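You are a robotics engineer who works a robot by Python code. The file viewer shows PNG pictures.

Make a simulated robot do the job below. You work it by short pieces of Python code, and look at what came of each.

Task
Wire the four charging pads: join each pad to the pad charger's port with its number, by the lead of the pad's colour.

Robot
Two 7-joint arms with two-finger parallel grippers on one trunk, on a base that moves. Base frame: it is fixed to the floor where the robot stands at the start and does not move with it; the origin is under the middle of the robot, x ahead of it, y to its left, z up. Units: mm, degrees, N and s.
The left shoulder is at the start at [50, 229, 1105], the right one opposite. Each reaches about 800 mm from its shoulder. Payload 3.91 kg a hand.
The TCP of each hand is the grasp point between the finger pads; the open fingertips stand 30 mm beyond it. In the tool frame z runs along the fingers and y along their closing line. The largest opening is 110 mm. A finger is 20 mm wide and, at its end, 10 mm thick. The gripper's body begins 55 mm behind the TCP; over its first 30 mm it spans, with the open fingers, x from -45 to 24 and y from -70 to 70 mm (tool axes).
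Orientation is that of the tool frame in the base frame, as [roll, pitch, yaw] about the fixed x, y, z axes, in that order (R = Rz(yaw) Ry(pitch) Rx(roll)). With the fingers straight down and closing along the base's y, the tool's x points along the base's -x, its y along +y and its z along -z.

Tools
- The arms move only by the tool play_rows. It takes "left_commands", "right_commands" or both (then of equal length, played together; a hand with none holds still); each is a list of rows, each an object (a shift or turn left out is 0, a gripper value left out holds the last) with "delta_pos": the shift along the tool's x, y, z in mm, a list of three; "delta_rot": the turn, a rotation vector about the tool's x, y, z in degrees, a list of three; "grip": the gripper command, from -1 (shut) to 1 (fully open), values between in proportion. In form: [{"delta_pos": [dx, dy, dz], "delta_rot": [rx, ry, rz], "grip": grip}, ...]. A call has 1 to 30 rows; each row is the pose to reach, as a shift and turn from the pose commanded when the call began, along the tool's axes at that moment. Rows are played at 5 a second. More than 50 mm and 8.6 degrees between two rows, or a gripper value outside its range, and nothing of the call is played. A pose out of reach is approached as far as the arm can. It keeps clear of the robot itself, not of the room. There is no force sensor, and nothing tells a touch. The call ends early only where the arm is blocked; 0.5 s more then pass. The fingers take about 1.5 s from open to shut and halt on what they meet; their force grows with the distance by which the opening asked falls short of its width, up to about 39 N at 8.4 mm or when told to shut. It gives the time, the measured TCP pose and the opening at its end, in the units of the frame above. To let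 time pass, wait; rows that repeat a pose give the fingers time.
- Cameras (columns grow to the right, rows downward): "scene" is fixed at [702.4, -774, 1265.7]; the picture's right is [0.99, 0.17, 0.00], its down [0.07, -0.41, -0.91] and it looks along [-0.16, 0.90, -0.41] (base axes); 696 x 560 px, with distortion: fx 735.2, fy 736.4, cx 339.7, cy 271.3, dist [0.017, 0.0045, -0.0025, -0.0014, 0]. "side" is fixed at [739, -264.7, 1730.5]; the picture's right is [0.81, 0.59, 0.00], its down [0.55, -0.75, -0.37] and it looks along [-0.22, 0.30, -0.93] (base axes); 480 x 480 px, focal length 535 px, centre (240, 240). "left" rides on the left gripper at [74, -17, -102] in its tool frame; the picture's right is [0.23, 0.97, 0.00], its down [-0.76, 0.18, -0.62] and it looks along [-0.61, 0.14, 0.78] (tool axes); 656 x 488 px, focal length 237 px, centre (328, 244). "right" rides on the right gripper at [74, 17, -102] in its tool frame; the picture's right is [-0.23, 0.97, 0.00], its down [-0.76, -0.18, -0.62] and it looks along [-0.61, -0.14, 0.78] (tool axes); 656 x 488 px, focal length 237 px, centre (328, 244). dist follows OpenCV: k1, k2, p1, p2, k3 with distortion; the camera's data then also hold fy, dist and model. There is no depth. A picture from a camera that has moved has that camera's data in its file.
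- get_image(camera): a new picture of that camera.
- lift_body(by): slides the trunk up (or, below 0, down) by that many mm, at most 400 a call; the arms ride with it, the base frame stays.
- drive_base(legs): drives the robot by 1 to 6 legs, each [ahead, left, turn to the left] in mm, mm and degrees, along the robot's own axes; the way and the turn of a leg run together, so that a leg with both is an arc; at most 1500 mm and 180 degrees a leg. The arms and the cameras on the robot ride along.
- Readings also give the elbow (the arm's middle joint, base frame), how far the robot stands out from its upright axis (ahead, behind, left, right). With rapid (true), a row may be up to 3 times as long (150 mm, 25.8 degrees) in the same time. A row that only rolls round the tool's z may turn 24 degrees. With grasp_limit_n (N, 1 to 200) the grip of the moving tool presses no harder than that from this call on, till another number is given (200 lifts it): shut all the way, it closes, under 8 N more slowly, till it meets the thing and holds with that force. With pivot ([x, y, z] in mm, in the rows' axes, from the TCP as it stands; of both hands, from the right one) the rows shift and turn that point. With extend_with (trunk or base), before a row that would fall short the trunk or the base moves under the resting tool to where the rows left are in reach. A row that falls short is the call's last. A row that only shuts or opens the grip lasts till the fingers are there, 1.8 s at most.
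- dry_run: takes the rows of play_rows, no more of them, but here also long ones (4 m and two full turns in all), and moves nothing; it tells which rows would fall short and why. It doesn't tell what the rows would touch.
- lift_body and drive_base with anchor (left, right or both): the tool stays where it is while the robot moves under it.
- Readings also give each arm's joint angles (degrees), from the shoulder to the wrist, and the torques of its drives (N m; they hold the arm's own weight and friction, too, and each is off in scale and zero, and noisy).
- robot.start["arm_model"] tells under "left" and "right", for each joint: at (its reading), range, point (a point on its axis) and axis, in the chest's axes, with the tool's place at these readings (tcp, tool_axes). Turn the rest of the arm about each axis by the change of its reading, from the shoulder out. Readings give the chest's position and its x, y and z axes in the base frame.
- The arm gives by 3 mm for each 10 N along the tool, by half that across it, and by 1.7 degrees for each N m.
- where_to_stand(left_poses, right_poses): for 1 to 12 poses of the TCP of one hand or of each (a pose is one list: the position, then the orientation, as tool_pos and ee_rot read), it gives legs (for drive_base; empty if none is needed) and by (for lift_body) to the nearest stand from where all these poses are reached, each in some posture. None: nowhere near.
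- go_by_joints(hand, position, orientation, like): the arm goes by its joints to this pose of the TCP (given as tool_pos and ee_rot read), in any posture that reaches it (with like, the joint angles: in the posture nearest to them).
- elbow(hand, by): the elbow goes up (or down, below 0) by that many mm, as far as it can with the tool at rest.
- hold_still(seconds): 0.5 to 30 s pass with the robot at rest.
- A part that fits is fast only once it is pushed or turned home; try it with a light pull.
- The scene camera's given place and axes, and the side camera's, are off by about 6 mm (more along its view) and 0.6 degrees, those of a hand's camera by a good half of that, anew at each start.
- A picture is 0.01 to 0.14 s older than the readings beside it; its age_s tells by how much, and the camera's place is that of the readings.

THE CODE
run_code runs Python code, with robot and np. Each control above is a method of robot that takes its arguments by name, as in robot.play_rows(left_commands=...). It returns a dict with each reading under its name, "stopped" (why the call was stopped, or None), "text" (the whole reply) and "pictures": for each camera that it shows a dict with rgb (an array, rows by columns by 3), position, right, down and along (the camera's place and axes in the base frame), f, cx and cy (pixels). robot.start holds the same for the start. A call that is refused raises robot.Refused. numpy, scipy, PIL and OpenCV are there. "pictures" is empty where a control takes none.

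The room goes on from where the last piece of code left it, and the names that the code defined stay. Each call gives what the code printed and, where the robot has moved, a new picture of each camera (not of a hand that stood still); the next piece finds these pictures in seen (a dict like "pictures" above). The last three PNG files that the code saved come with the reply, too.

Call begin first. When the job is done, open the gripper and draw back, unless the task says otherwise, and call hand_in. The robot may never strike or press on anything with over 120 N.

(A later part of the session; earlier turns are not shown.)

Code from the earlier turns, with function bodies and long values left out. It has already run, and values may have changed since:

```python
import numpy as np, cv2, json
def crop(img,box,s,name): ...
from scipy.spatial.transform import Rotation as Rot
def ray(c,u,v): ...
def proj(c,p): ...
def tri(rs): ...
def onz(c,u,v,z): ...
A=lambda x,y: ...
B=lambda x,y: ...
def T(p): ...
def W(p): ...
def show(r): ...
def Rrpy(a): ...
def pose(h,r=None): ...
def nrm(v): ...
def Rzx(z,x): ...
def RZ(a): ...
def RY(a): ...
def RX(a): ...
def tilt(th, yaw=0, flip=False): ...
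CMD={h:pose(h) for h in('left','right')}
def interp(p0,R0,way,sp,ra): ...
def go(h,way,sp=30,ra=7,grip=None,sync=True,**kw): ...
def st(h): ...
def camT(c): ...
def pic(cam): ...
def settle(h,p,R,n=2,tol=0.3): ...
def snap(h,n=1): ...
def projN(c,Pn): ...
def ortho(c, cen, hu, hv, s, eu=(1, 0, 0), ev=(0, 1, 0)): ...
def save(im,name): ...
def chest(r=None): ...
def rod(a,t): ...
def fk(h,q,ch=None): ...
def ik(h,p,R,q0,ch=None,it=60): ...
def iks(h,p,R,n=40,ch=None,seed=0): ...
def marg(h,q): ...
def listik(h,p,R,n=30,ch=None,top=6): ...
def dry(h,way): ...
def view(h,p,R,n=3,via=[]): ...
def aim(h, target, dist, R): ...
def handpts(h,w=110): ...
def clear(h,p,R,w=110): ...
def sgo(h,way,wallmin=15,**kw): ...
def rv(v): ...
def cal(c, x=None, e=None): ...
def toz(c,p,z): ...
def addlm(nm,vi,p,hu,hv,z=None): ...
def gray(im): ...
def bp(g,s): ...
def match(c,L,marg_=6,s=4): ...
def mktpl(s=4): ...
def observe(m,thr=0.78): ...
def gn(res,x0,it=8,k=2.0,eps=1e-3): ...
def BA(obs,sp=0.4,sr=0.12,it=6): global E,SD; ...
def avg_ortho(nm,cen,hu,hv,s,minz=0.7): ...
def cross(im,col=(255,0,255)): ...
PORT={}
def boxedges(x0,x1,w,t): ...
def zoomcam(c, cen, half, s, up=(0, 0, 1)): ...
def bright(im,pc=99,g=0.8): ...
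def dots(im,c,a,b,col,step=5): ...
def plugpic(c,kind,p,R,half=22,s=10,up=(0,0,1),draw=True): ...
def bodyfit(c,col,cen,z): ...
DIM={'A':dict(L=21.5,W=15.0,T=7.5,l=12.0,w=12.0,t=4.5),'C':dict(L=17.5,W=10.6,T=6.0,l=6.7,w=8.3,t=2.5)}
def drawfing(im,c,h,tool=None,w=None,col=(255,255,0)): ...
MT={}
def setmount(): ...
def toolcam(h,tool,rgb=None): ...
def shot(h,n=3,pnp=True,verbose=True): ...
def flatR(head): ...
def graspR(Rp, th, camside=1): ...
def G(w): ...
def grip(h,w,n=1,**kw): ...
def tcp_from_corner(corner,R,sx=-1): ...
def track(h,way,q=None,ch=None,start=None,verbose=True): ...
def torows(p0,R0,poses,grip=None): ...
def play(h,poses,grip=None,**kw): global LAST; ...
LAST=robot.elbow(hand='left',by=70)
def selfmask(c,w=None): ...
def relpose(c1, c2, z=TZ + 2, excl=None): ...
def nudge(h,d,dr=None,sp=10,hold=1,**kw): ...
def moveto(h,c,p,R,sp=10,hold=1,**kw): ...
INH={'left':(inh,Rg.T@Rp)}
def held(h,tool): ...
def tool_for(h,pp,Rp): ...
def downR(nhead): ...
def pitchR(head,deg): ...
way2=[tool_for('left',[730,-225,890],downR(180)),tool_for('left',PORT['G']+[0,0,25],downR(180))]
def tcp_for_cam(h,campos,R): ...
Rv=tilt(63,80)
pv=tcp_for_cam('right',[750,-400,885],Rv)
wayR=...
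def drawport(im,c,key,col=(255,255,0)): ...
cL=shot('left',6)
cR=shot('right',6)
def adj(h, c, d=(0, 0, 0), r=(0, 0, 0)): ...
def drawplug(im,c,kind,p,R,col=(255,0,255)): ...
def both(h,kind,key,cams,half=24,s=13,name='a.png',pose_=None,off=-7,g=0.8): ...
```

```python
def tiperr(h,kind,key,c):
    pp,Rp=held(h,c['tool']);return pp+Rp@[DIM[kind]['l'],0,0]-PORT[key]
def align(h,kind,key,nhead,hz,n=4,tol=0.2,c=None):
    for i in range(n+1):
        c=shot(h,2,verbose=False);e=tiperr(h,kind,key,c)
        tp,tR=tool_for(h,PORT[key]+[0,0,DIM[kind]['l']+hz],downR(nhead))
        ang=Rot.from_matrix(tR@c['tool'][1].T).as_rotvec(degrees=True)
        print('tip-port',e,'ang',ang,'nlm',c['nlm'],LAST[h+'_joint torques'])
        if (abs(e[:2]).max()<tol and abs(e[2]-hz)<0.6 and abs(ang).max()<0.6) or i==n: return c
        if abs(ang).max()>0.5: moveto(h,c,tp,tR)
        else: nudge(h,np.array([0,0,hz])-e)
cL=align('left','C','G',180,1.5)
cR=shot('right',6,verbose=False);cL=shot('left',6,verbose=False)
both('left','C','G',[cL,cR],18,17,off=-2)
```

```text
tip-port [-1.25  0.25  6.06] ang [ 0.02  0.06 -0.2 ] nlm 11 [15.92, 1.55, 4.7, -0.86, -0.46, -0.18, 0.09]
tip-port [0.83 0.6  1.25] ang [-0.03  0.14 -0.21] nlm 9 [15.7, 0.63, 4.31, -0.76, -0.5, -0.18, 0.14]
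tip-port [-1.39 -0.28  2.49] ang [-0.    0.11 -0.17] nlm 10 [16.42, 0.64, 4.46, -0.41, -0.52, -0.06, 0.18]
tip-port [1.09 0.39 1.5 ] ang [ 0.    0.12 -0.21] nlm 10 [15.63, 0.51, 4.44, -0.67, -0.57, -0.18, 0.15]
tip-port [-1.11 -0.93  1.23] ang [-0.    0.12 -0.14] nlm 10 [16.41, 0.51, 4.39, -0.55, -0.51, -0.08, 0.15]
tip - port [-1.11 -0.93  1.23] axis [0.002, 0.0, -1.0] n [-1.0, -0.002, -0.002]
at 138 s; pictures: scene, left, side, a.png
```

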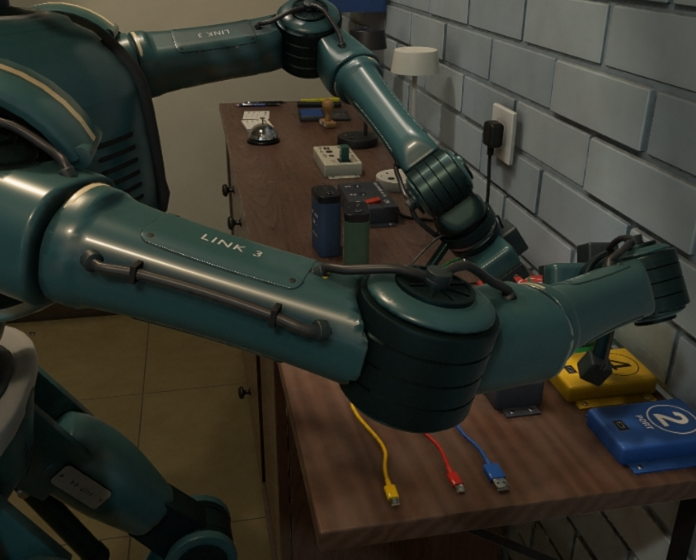

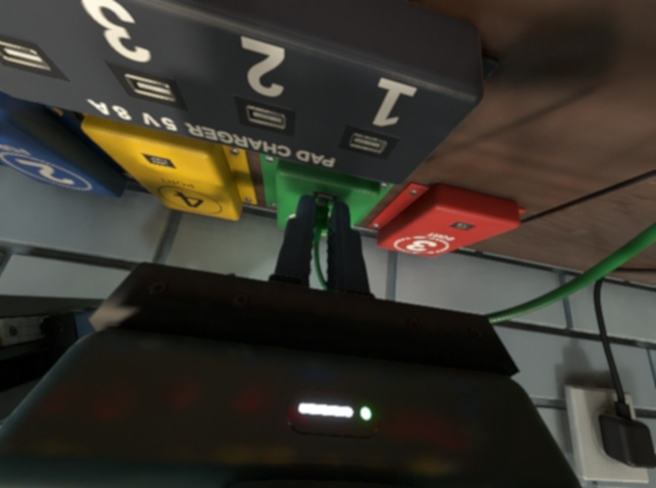

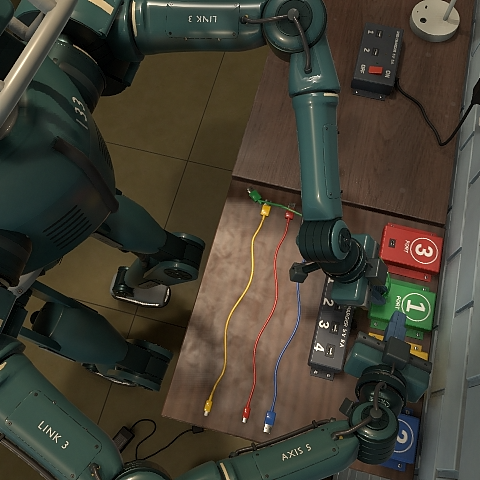

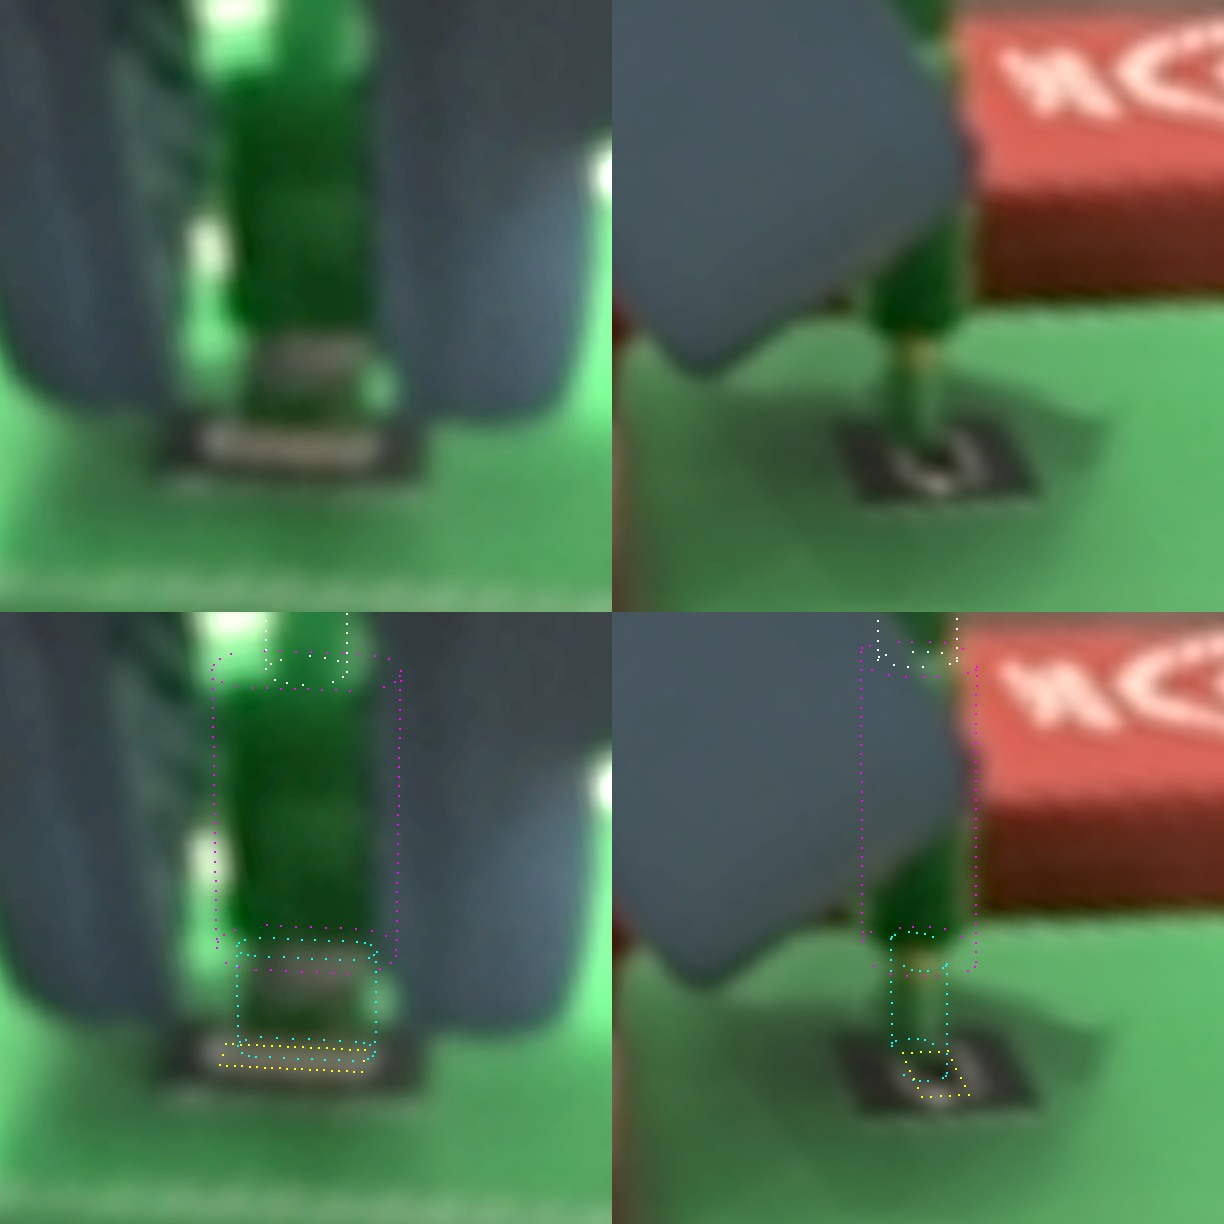

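```python
adj('left',cL,[-0.2,0,0])
def align(h,kind,key,nhead,hz,n=8,tol=0.25,gain=0.35):
    for i in range(n+1):
        c=shot(h,2,verbose=False);e=tiperr(h,kind,key,c)
        tp,tR=tool_for(h,PORT[key]+[0,0,DIM[kind]['l']+hz],downR(nhead))
        ang=Rot.from_matrix(tR@c['tool'][1].T).as_rotvec(degrees=True)
        print('tip-port',e,'ang',ang,'nlm',c['nlm'],'cmd',CMD[h][0]-tp)
        if (abs(e[:2]).max()<tol and abs(e[2]-hz)<0.8 and abs(ang).max()<0.6) or i==n: return c
        d=np.array([0,0,hz])-e
        if abs(ang).max()>0.5: moveto(h,c,tp,tR)
        else: nudge(h,np.sign(d)*np.maximum(abs(d)*gain,abs(d)-0.9))
cL=align('left','C','G',180,1.5)
```

```text
tip-port [-1.31 -0.93  1.23] ang [-0.    0.12 -0.14] nlm 10 cmd [ 1.4  -1.24  0.06]
tip-port [-1.24 -0.93  1.33] ang [ 0.    0.12 -0.15] nlm 10 cmd [ 1.86 -0.92  0.16]
tip-port [-0.1  -1.07  1.35] ang [ 0.03  0.09 -0.21] nlm 10 cmd [ 2.29 -0.59  0.22]
tip-port [ 0.01 -0.15  1.23] ang [ 0.01  0.12 -0.15] nlm 10 cmd [ 2.33 -0.22  0.27]
at 139 s; pictures: scene, side
```

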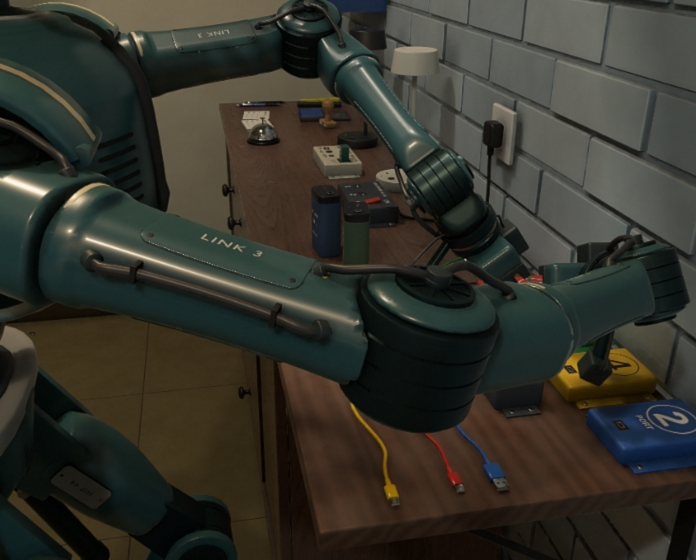

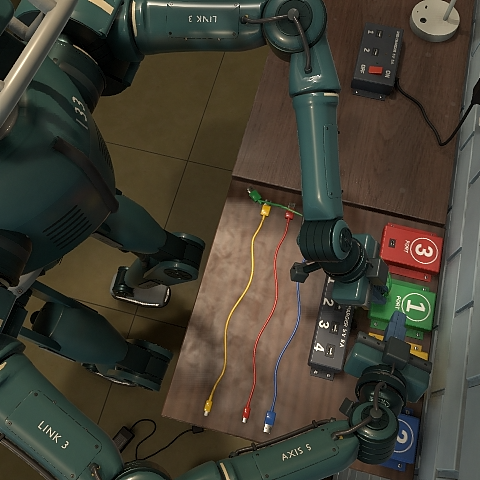

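```python
def step(h,kind,key,d):
    nudge(h,d);c=shot(h,2,verbose=False);e=tiperr(h,kind,key,c)
    print('cmd',np.array(d,float),'tip-port',e,'lag',c['tool'][0]-CMD[h][0],'nlm',c['nlm'],'w',LAST[h+'_width'],LAST[h+'_joint torques']);return c,e
for i in range(3): cL,e=step('left','C','G',[0,0,-1.2])
cR=shot('right',6,verbose=False);cL=shot('left',6,verbose=False)
both('left','C','G',[cL,cR],22,14,off=-6)
```

```text
cmd [ 0.   0.  -1.2] tip-port [ 0.09 -0.09  1.41] lag [-2.31  0.05  0.8 ] nlm 10 w 9.6 [15.95, 0.9, 4.65, -0.55, -0.5, -0.17, 0.12]
cmd [ 0.   0.  -1.2] tip-port [ 0.47  0.46 -0.06] lag [-1.93  0.57  0.53] nlm 9 w 9.6 [15.09, 0.49, 4.3, -0.75, -0.36, -0.19, 0.14]
cmd [ 0.   0.  -1.2] tip-port [ 0.44  0.39 -0.25] lag [-2.11  0.52  1.45] nlm 9 w 9.6 [14.15, 0.94, 3.87, 0.43, -0.09, -0.23, 0.17]
tip - port [ 0.44  0.39 -0.24] axis [0.006, 0.001, -1.0] n [-1.0, -0.003, -0.006]
at 141 s; pictures: scene, side, a.png
```

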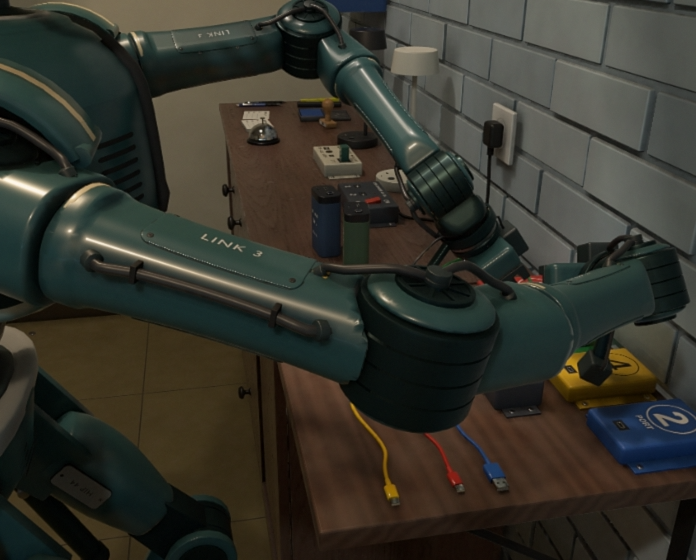

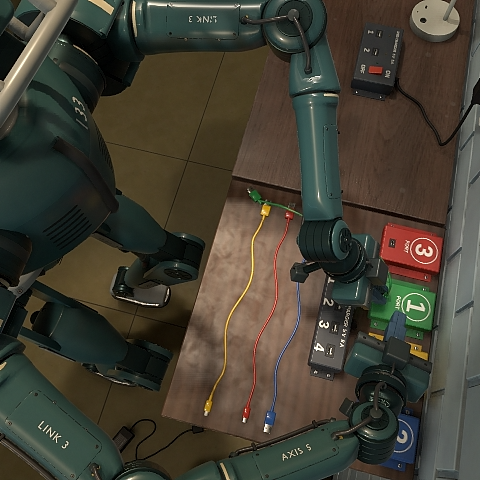

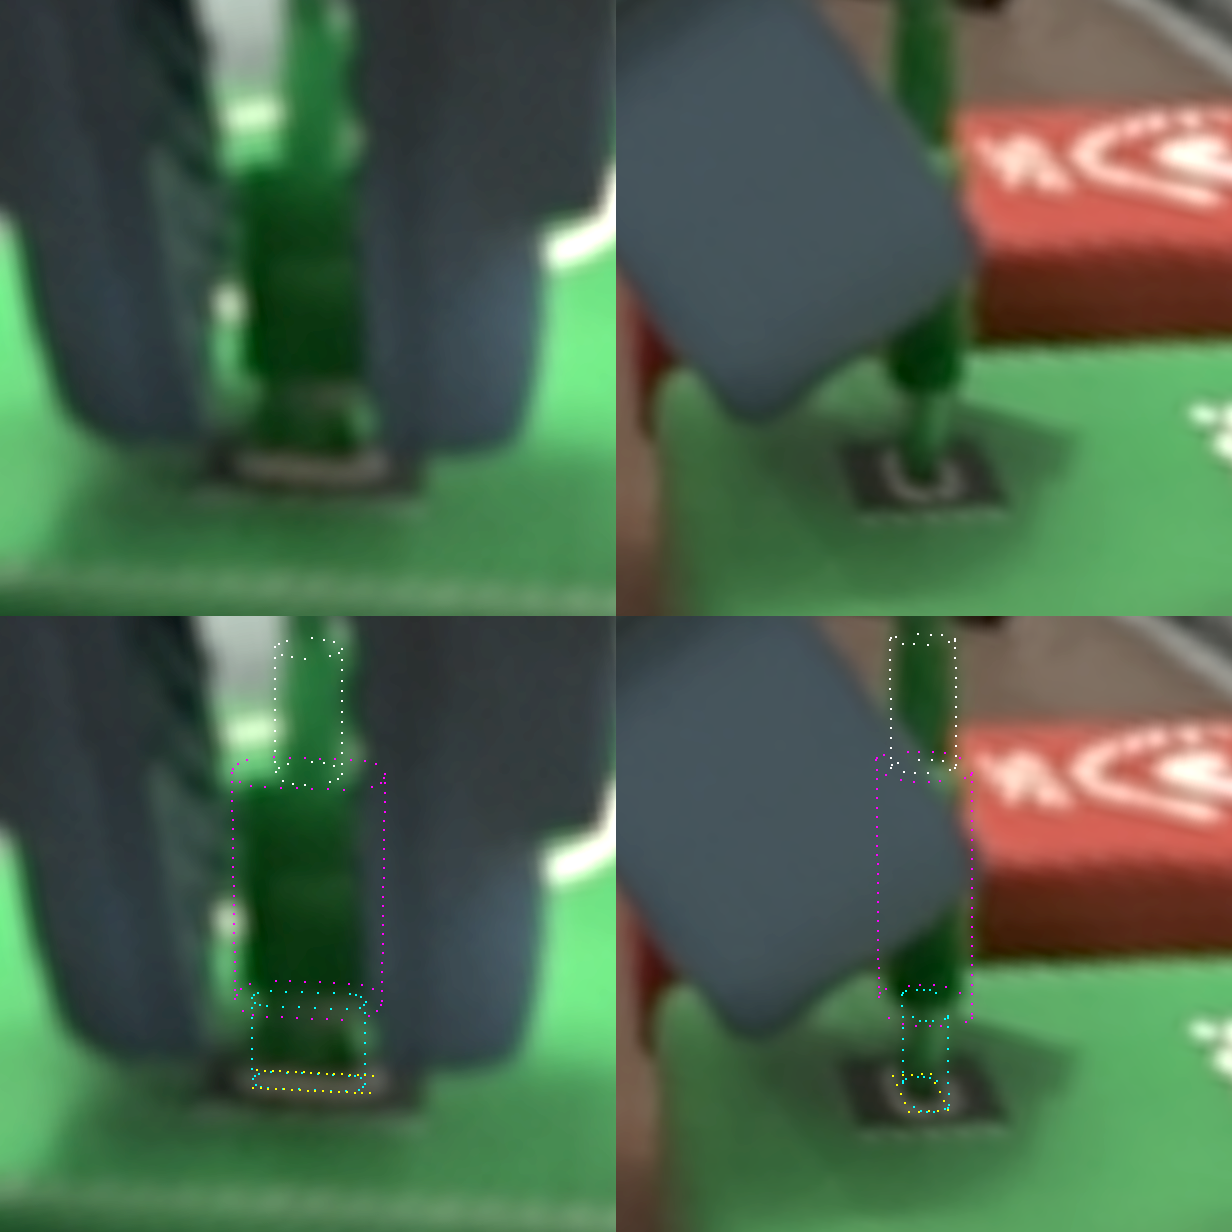

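```python
TAU0={'left':np.array([15.95,0.8,4.5,-0.65,-0.5,-0.15,0.13])}
def force(h):
    q=LAST[h+'_joint angles'];pp,RR,pts,axs=fk(h,q);tip=pp+RR@[0,0,35]
    J=np.cross(axs,tip-pts);w=1/np.array([.4,.4,.25,.25,.08,.06,.05])
    dt=np.array(LAST[h+'_joint torques'])-TAU0[h]
    return -np.linalg.lstsq(J*w[:,None],dt*w,rcond=None)[0]
def step(h,kind,key,d):
    nudge(h,d);c=shot(h,2,verbose=False);e=tiperr(h,kind,key,c)
    print('cmd',np.array(d,float),'tip-port',e,'lag',c['tool'][0]-CMD[h][0],'nlm',c['nlm'],'w',LAST[h+'_width'],'F',force(h).round(1));return c,e
print(force('left'))
cL,e=step('left','C','G',[-0.5,-0.5,0])
cL,e=step('left','C','G',[-0.3,-0.2,-0.8])
cL,e=step('left','C','G',[0,0,-0.8])
```

```text
[0. 0. 0.]
cmd [-0.5 -0.5  0. ] tip-port [ 0.39  0.46 -0.54] lag [-1.67  1.1   1.15] nlm 9 w 9.6 F [ 0. -0.  0.]
cmd [-0.3 -0.2 -0.8] tip-port [ 0.42  0.49 -0.94] lag [-1.42  1.35  1.51] nlm 9 w 9.6 F [ 0. -0.  0.]
cmd [ 0.   0.  -0.8] tip-port [ 0.49  0.28 -1.9 ] lag [-1.32  1.15  1.37] nlm 9 w 9.6 F [ 0. -0.  0.]
at 142 s; pictures: scene, side
```

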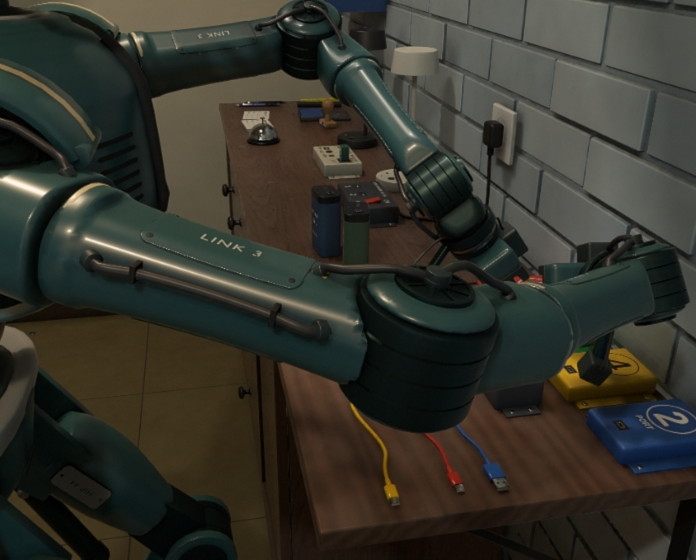

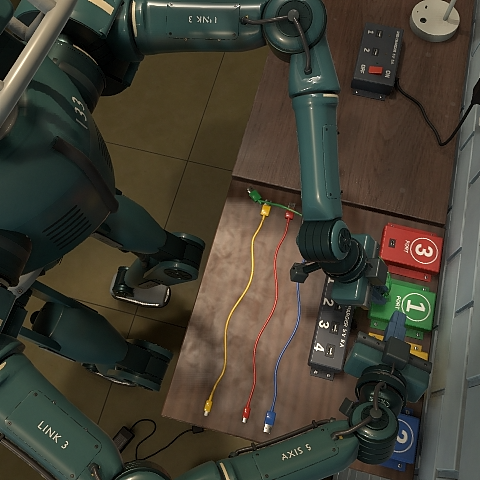

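```python
def force(h):
    q=LAST[h+'_joint angles'];pp,RR,pts,axs=fk(h,q);tip=pp+RR@[0,0,35]
    J=np.cross(axs,tip-pts)/1000;w=1/np.array([.4,.4,.25,.25,.08,.06,.05])
    dt=np.array(LAST[h+'_joint torques'])-TAU0[h]
    return -np.linalg.lstsq(J*w[:,None],dt*w,rcond=None)[0]
print(force('left'))
cL,e=step('left','C','G',[0,0,-1.2])
cR=shot('right',6,verbose=False);cL=shot('left',6,verbose=False)
both('left','C','G',[cL,cR],22,14,off=-6)
```

```text
[ 1.77 -0.43  4.22]
cmd [ 0.   0.  -1.2] tip-port [ 0.45  0.28 -1.95] lag [-1.47  1.13  2.45] nlm 9 w 9.6 F [ 1.9 -0.1  6.2]
tip - port [ 0.45  0.27 -1.96] axis [0.01, -0.001, -1.0] n [-1.0, -0.004, -0.01]
at 143 s; pictures: scene, side, a.png
```

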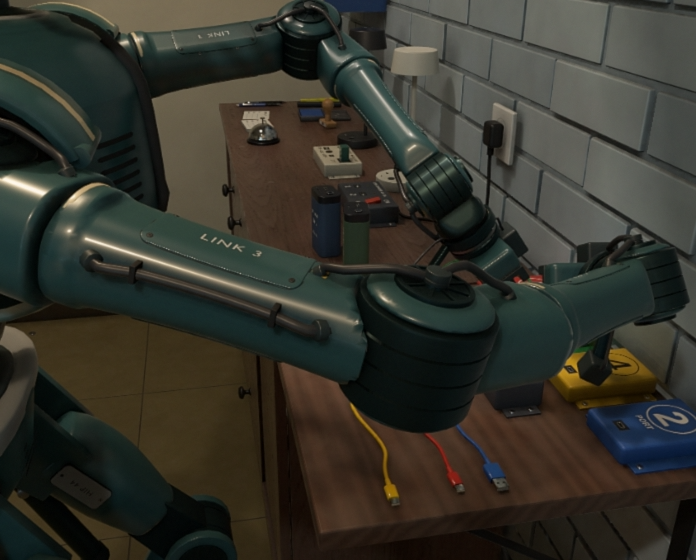

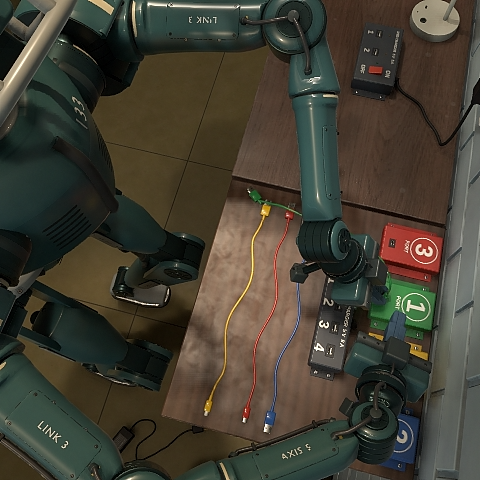

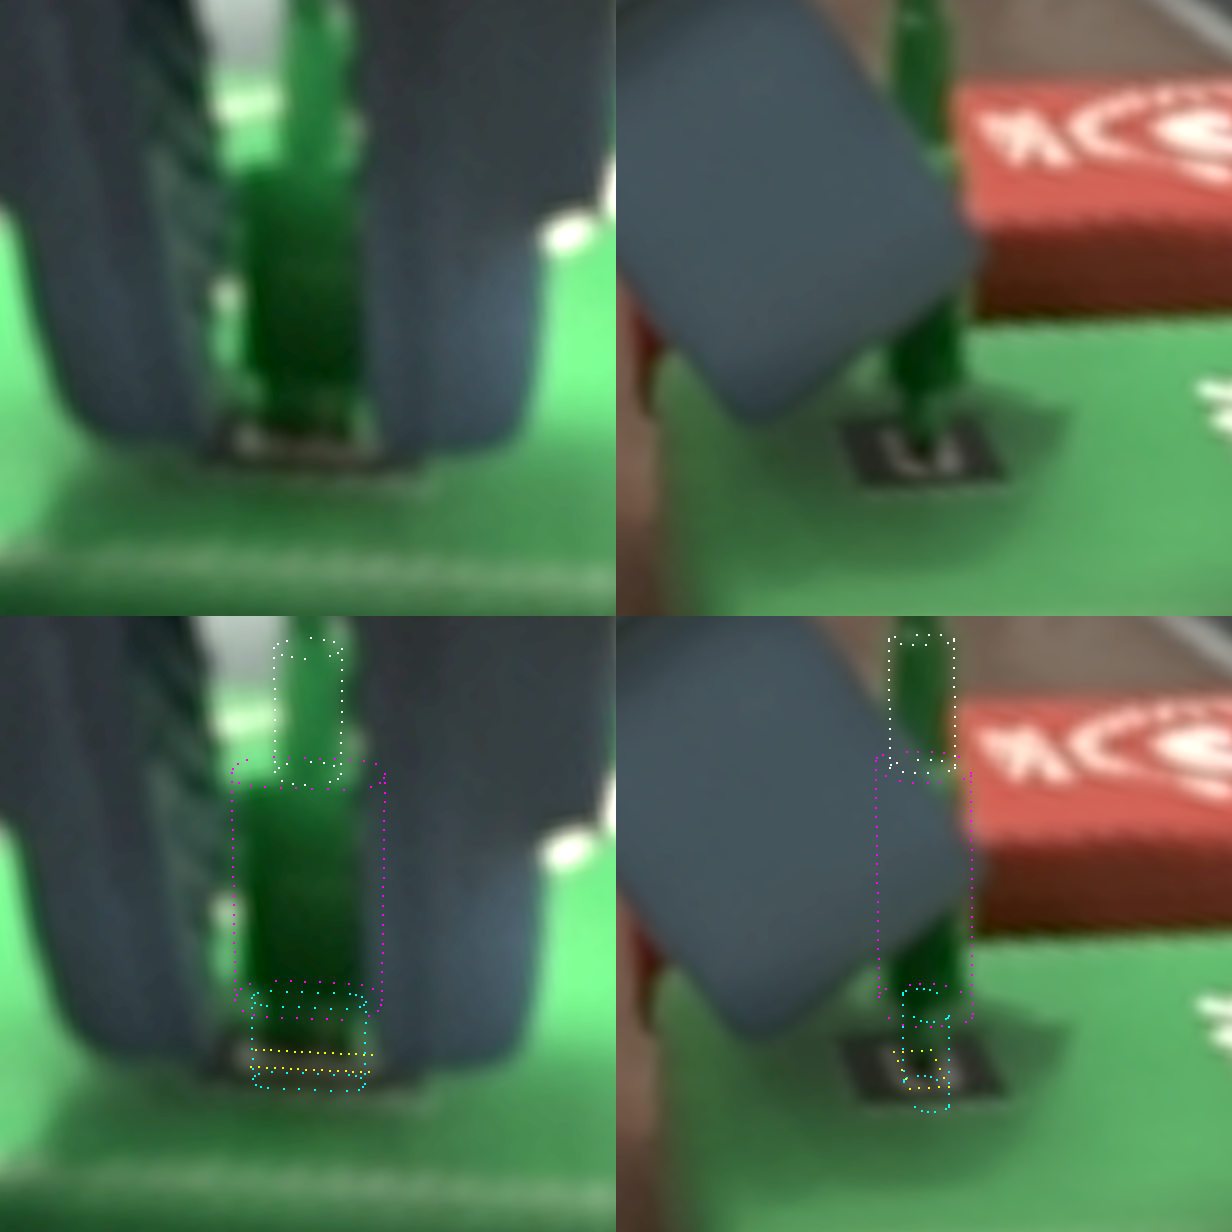

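```python
for i in range(8):
    cL,e=step('left','C','G',[0.1,0,-1.3])
    if force('left')[2]>17 or e[2]<-7.2: break
cR=shot('right',6,verbose=False);cL=shot('left',6,verbose=False)
both('left','C','G',[cL,cR],22,14,off=-6)
```

```text
cmd [ 0.1  0.  -1.3] tip-port [ 0.48  0.24 -2.26] lag [-1.61  1.11  3.4 ] nlm 9 w 9.6 F [2.1 0.1 7.5]
cmd [ 0.1  0.  -1.3] tip-port [ 0.42  0.27 -2.91] lag [-1.82  1.12  4.02] nlm 9 w 9.6 F [1.6 0.1 9. ]
cmd [ 0.1  0.  -1.3] tip-port [ 0.46  0.21 -3.51] lag [-1.94  1.07  4.69] nlm 9 w 9.6 F [ 0.5  0.7 11.2]
cmd [ 0.1  0.  -1.3] tip-port [ 0.48  0.19 -3.65] lag [-2.07  1.04  5.81] nlm 9 w 9.6 F [ 0.9  0.5 11.3]
cmd [ 0.1  0.  -1.3] tip-port [ 0.55  0.13 -4.07] lag [-2.15  0.97  6.66] nlm 9 w 9.6 F [ 1.2  0.7 12.3]
cmd [ 0.1  0.  -1.3] tip-port [ 0.53  0.09 -4.51] lag [-2.33  0.93  7.48] nlm 9 w 9.6 F [ 0.6  1.1 13.8]
cmd [ 0.1  0.  -1.3] tip-port [ 0.57 -0.09 -7.48] lag [-2.29  0.75  5.88] nlm 8 w 9.6 F [ 2.   0.3 10.3]
tip - port [ 0.57 -0.09 -7.48] axis [0.017, -0.001, -1.0] n [-1.0, -0.004, -0.017]
at 146 s; pictures: scene, left, side, a.png
```

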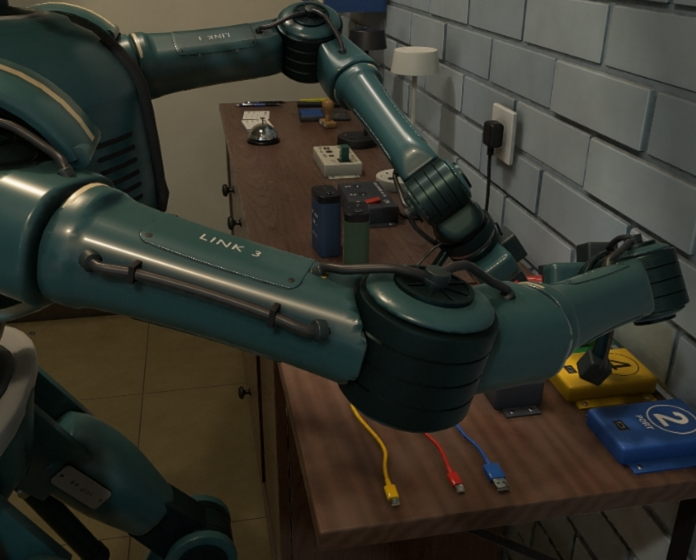

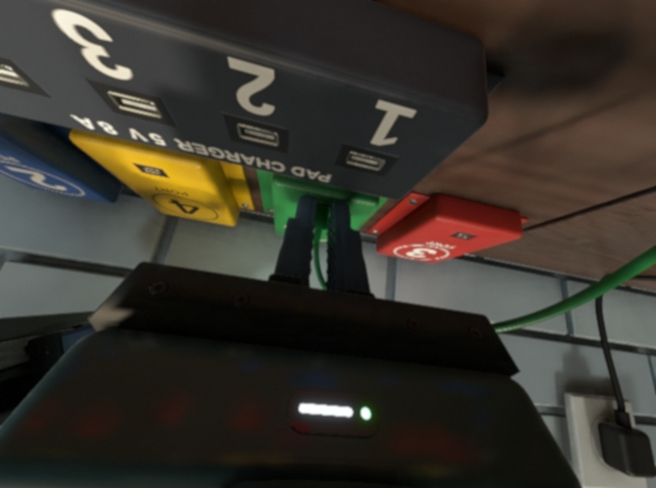

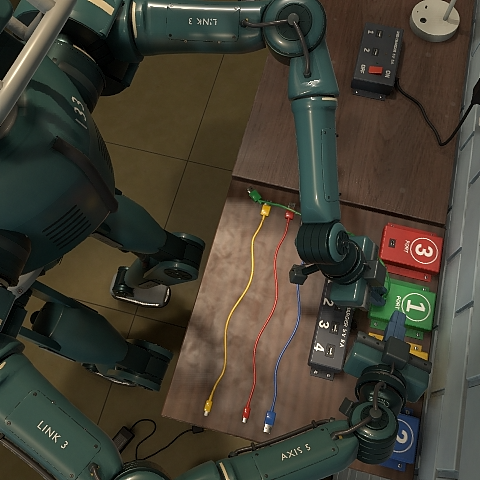

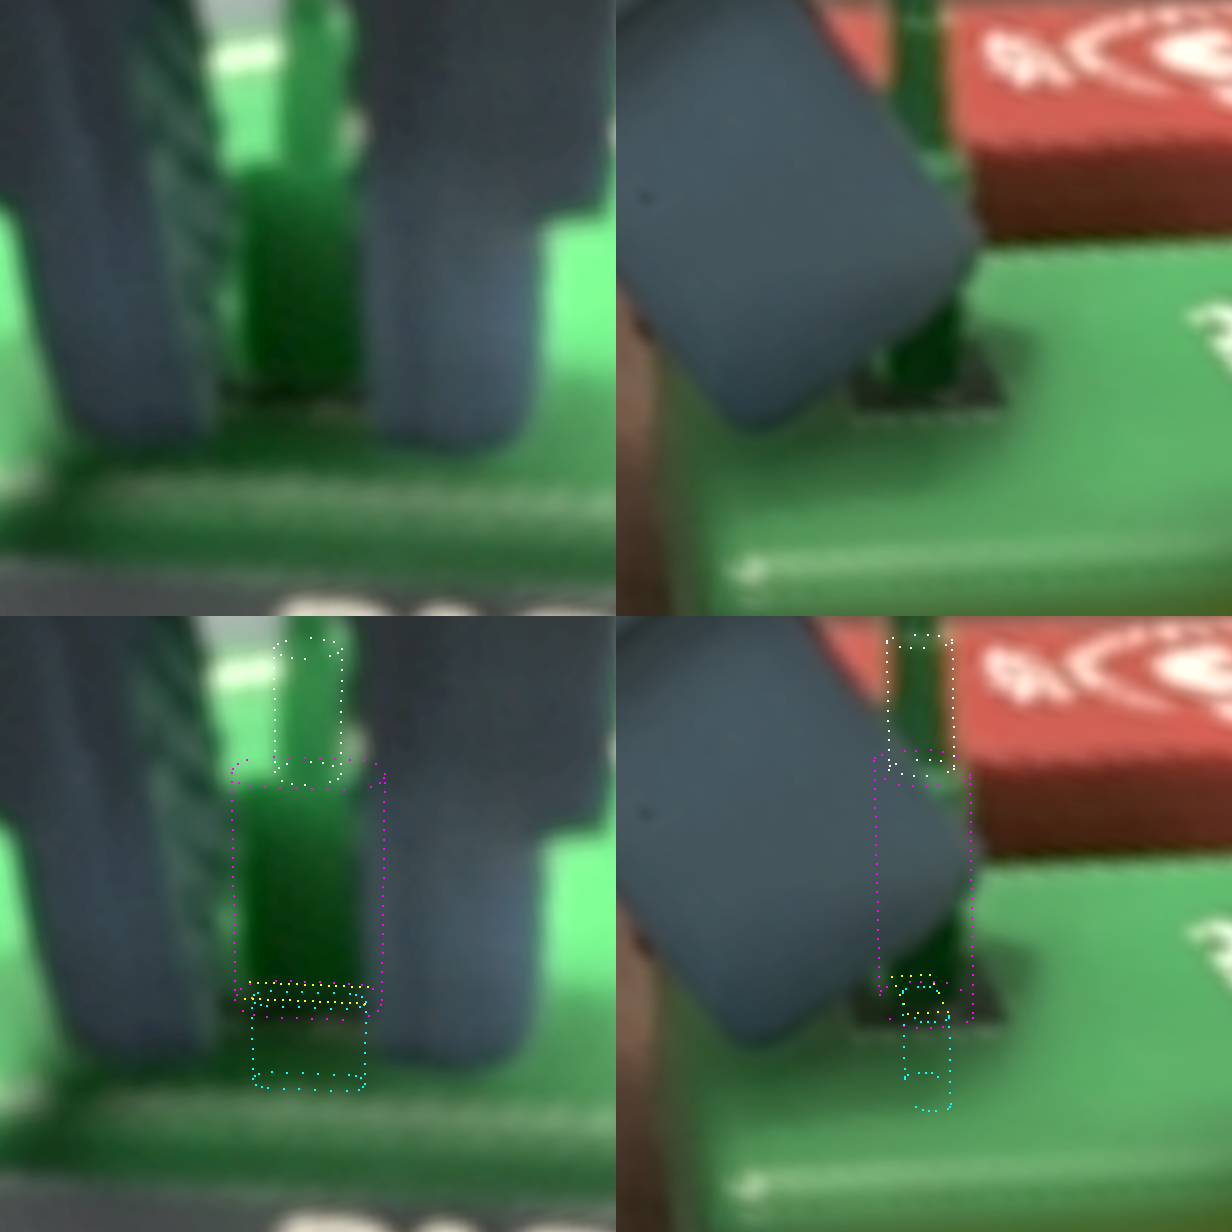

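```python
cL,e=step('left','C','G',[0,0,-2])
cL,e=step('left','C','G',[0,0,4])
cL,e=step('left','C','G',[0,0,3.5])
cL,e=step('left','C','G',[0,0,1.5])
```

```text
cmd [ 0.  0. -2.] tip-port [ 0.57 -0.1  -7.53] lag [-2.28  0.73  7.83] nlm 9 w 9.6 F [-0.7  1.3 15.6]
cmd [0. 0. 4.] tip-port [ 0.48 -0.05 -7.53] lag [-2.26  0.76  3.9 ] nlm 9 w 9.6 F [1.4 0.7 8.6]
cmd [0.  0.  3.5] tip-port [ 0.43 -0.06 -7.55] lag [-2.05  0.81  0.53] nlm 9 w 9.6 F [ 3.3 -0.7  1.5]
cmd [0.  0.  1.5] tip-port [ 0.4  -0.08 -7.56] lag [-1.98  0.81 -0.91] nlm 9 w 9.6 F [ 6.  -1.8 -3.4]
at 149 s; pictures: scene, side
```

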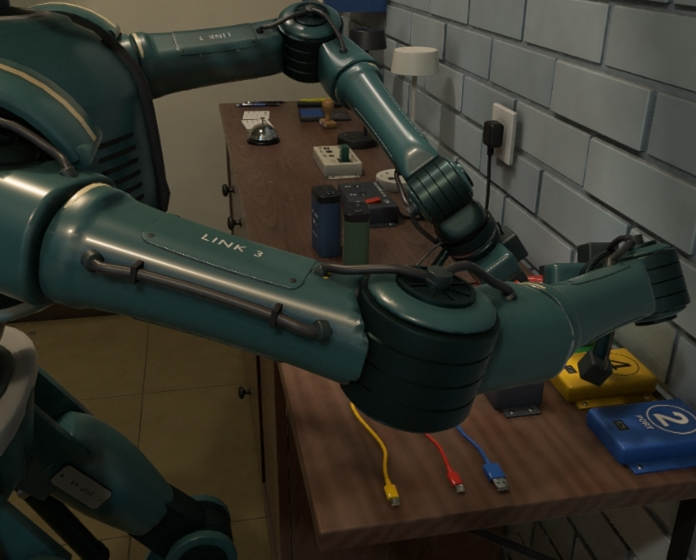

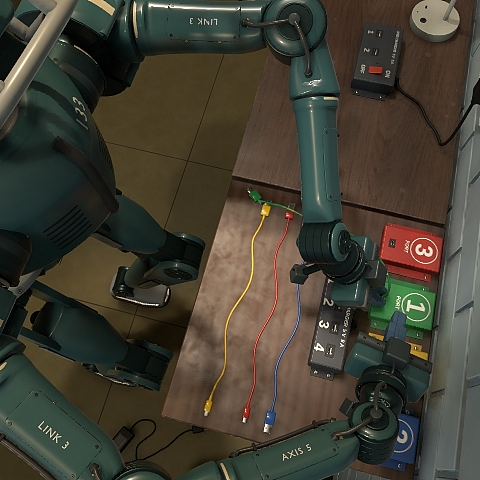

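```python
nudge('left',[0,0,-1.2]);grip('left',22,2)
Rt=CMD['left'][1]
nudge('left',Rt@[0,0,-25],sp=6)
cR=shot('right',4,verbose=False);crop(cR['rgb'][::-1,::-1].copy(),(0,200,456,488),2.5,'a.png')
nudge('left',Rt@[0,0,-55],sp=10)
cR=shot('right',4,verbose=False);crop(cR['rgb'][::-1,::-1].copy(),(0,200,456,488),2.5,'b.png')
```

```text
at 153 s; pictures: scene, left, side, a.png, b.png
```

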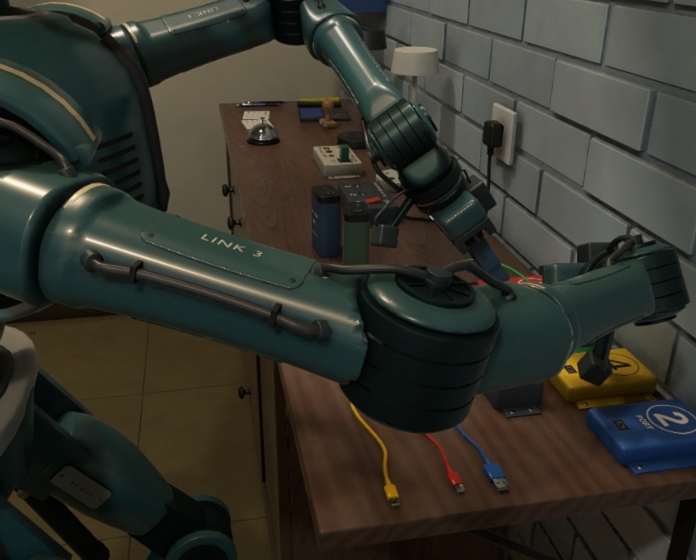

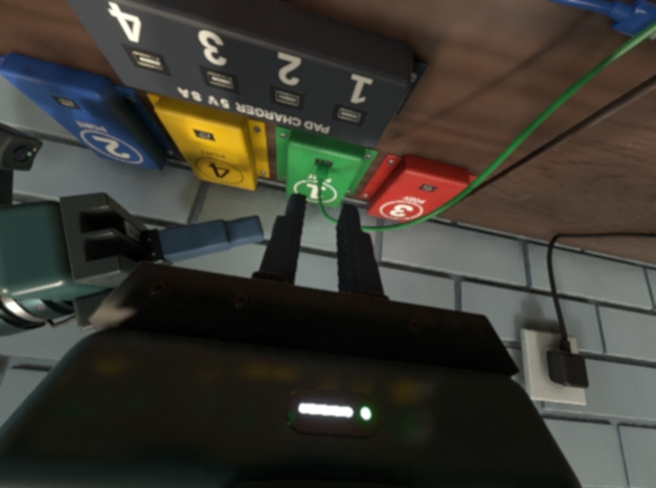

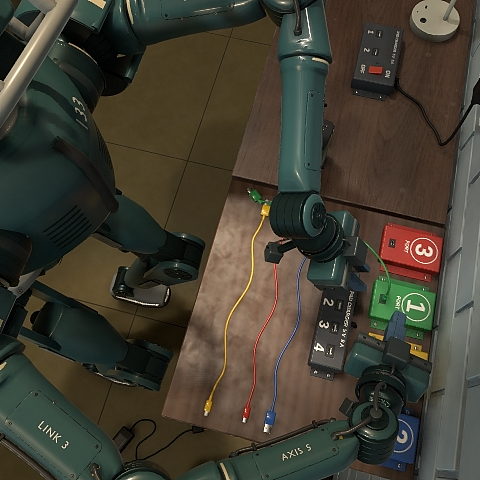

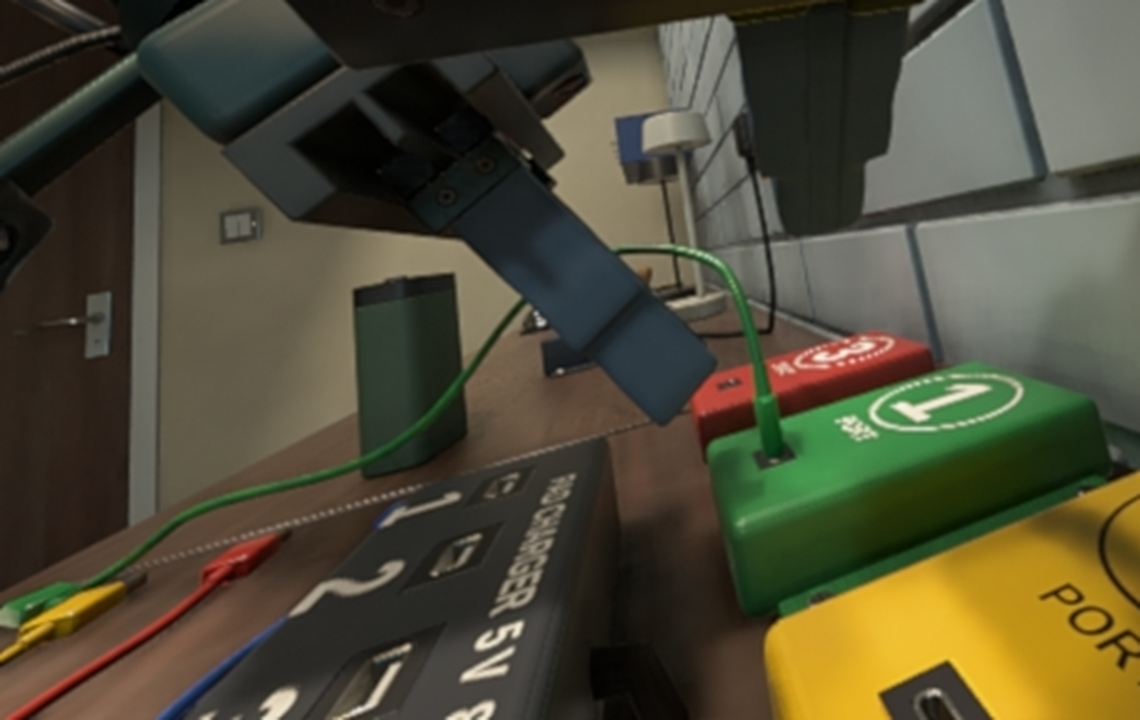

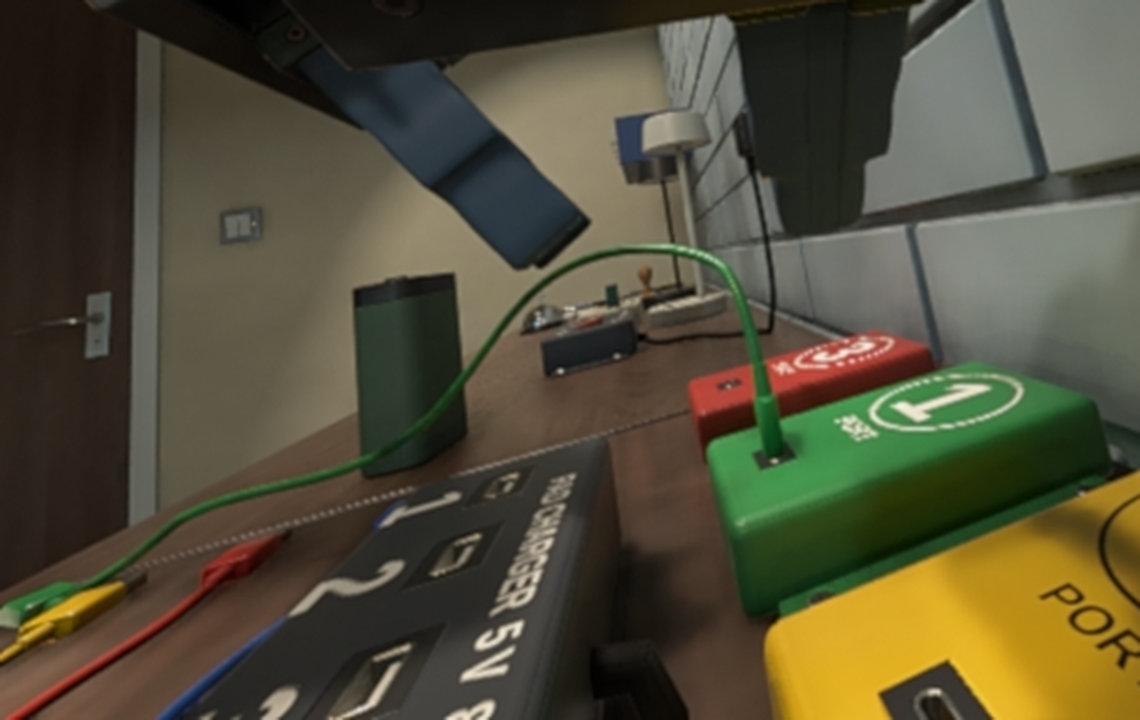

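```python
sgo('right',[(pv+[-30,-80,40],Rv),([640,-480,990],tilt(35,80))],sync=False)
sgo('left',[([660,-200,980],tilt(20,0)),([570,-100,950],tilt(0,0))],grip=G(70),sync=False);st('left')
cA=shot('left',4);sd_=shot('side',4);sc=shot('scene',4)
save(np.hstack([cross(ortho(cA,[515,-70,804],50,50,6)),cross(ortho(sd_,[515,-70,804],50,50,6))]),'a.png')
save(bright(zoomcam(sc,[515,-70,804],50,8)['rgb']),'b.png')
```

```text
left p [564.1  -99.23 947.  ] err [-5.9   0.77 -3.  ] rot err [ 0.   0.3 -0.3] w 70.6 q [112.5, 40.6, -109.6, 117.0, -76.5, 78.4, -107.6] elb [ 457.02  178.01 1189.5 ]
left pnp n 6 med px 0.02 corr [-0.29  0.29  0.29 -0.06 -0.   -0.  ] sd [0.24 0.18 0.32]
left tool [563.93 -99.24 947.78] vs cmd [-6.07  0.76 -2.22] [-0.16  0.24 -0.22]
at 158 s; pictures: scene, right, left, side, a.png, b.png
```

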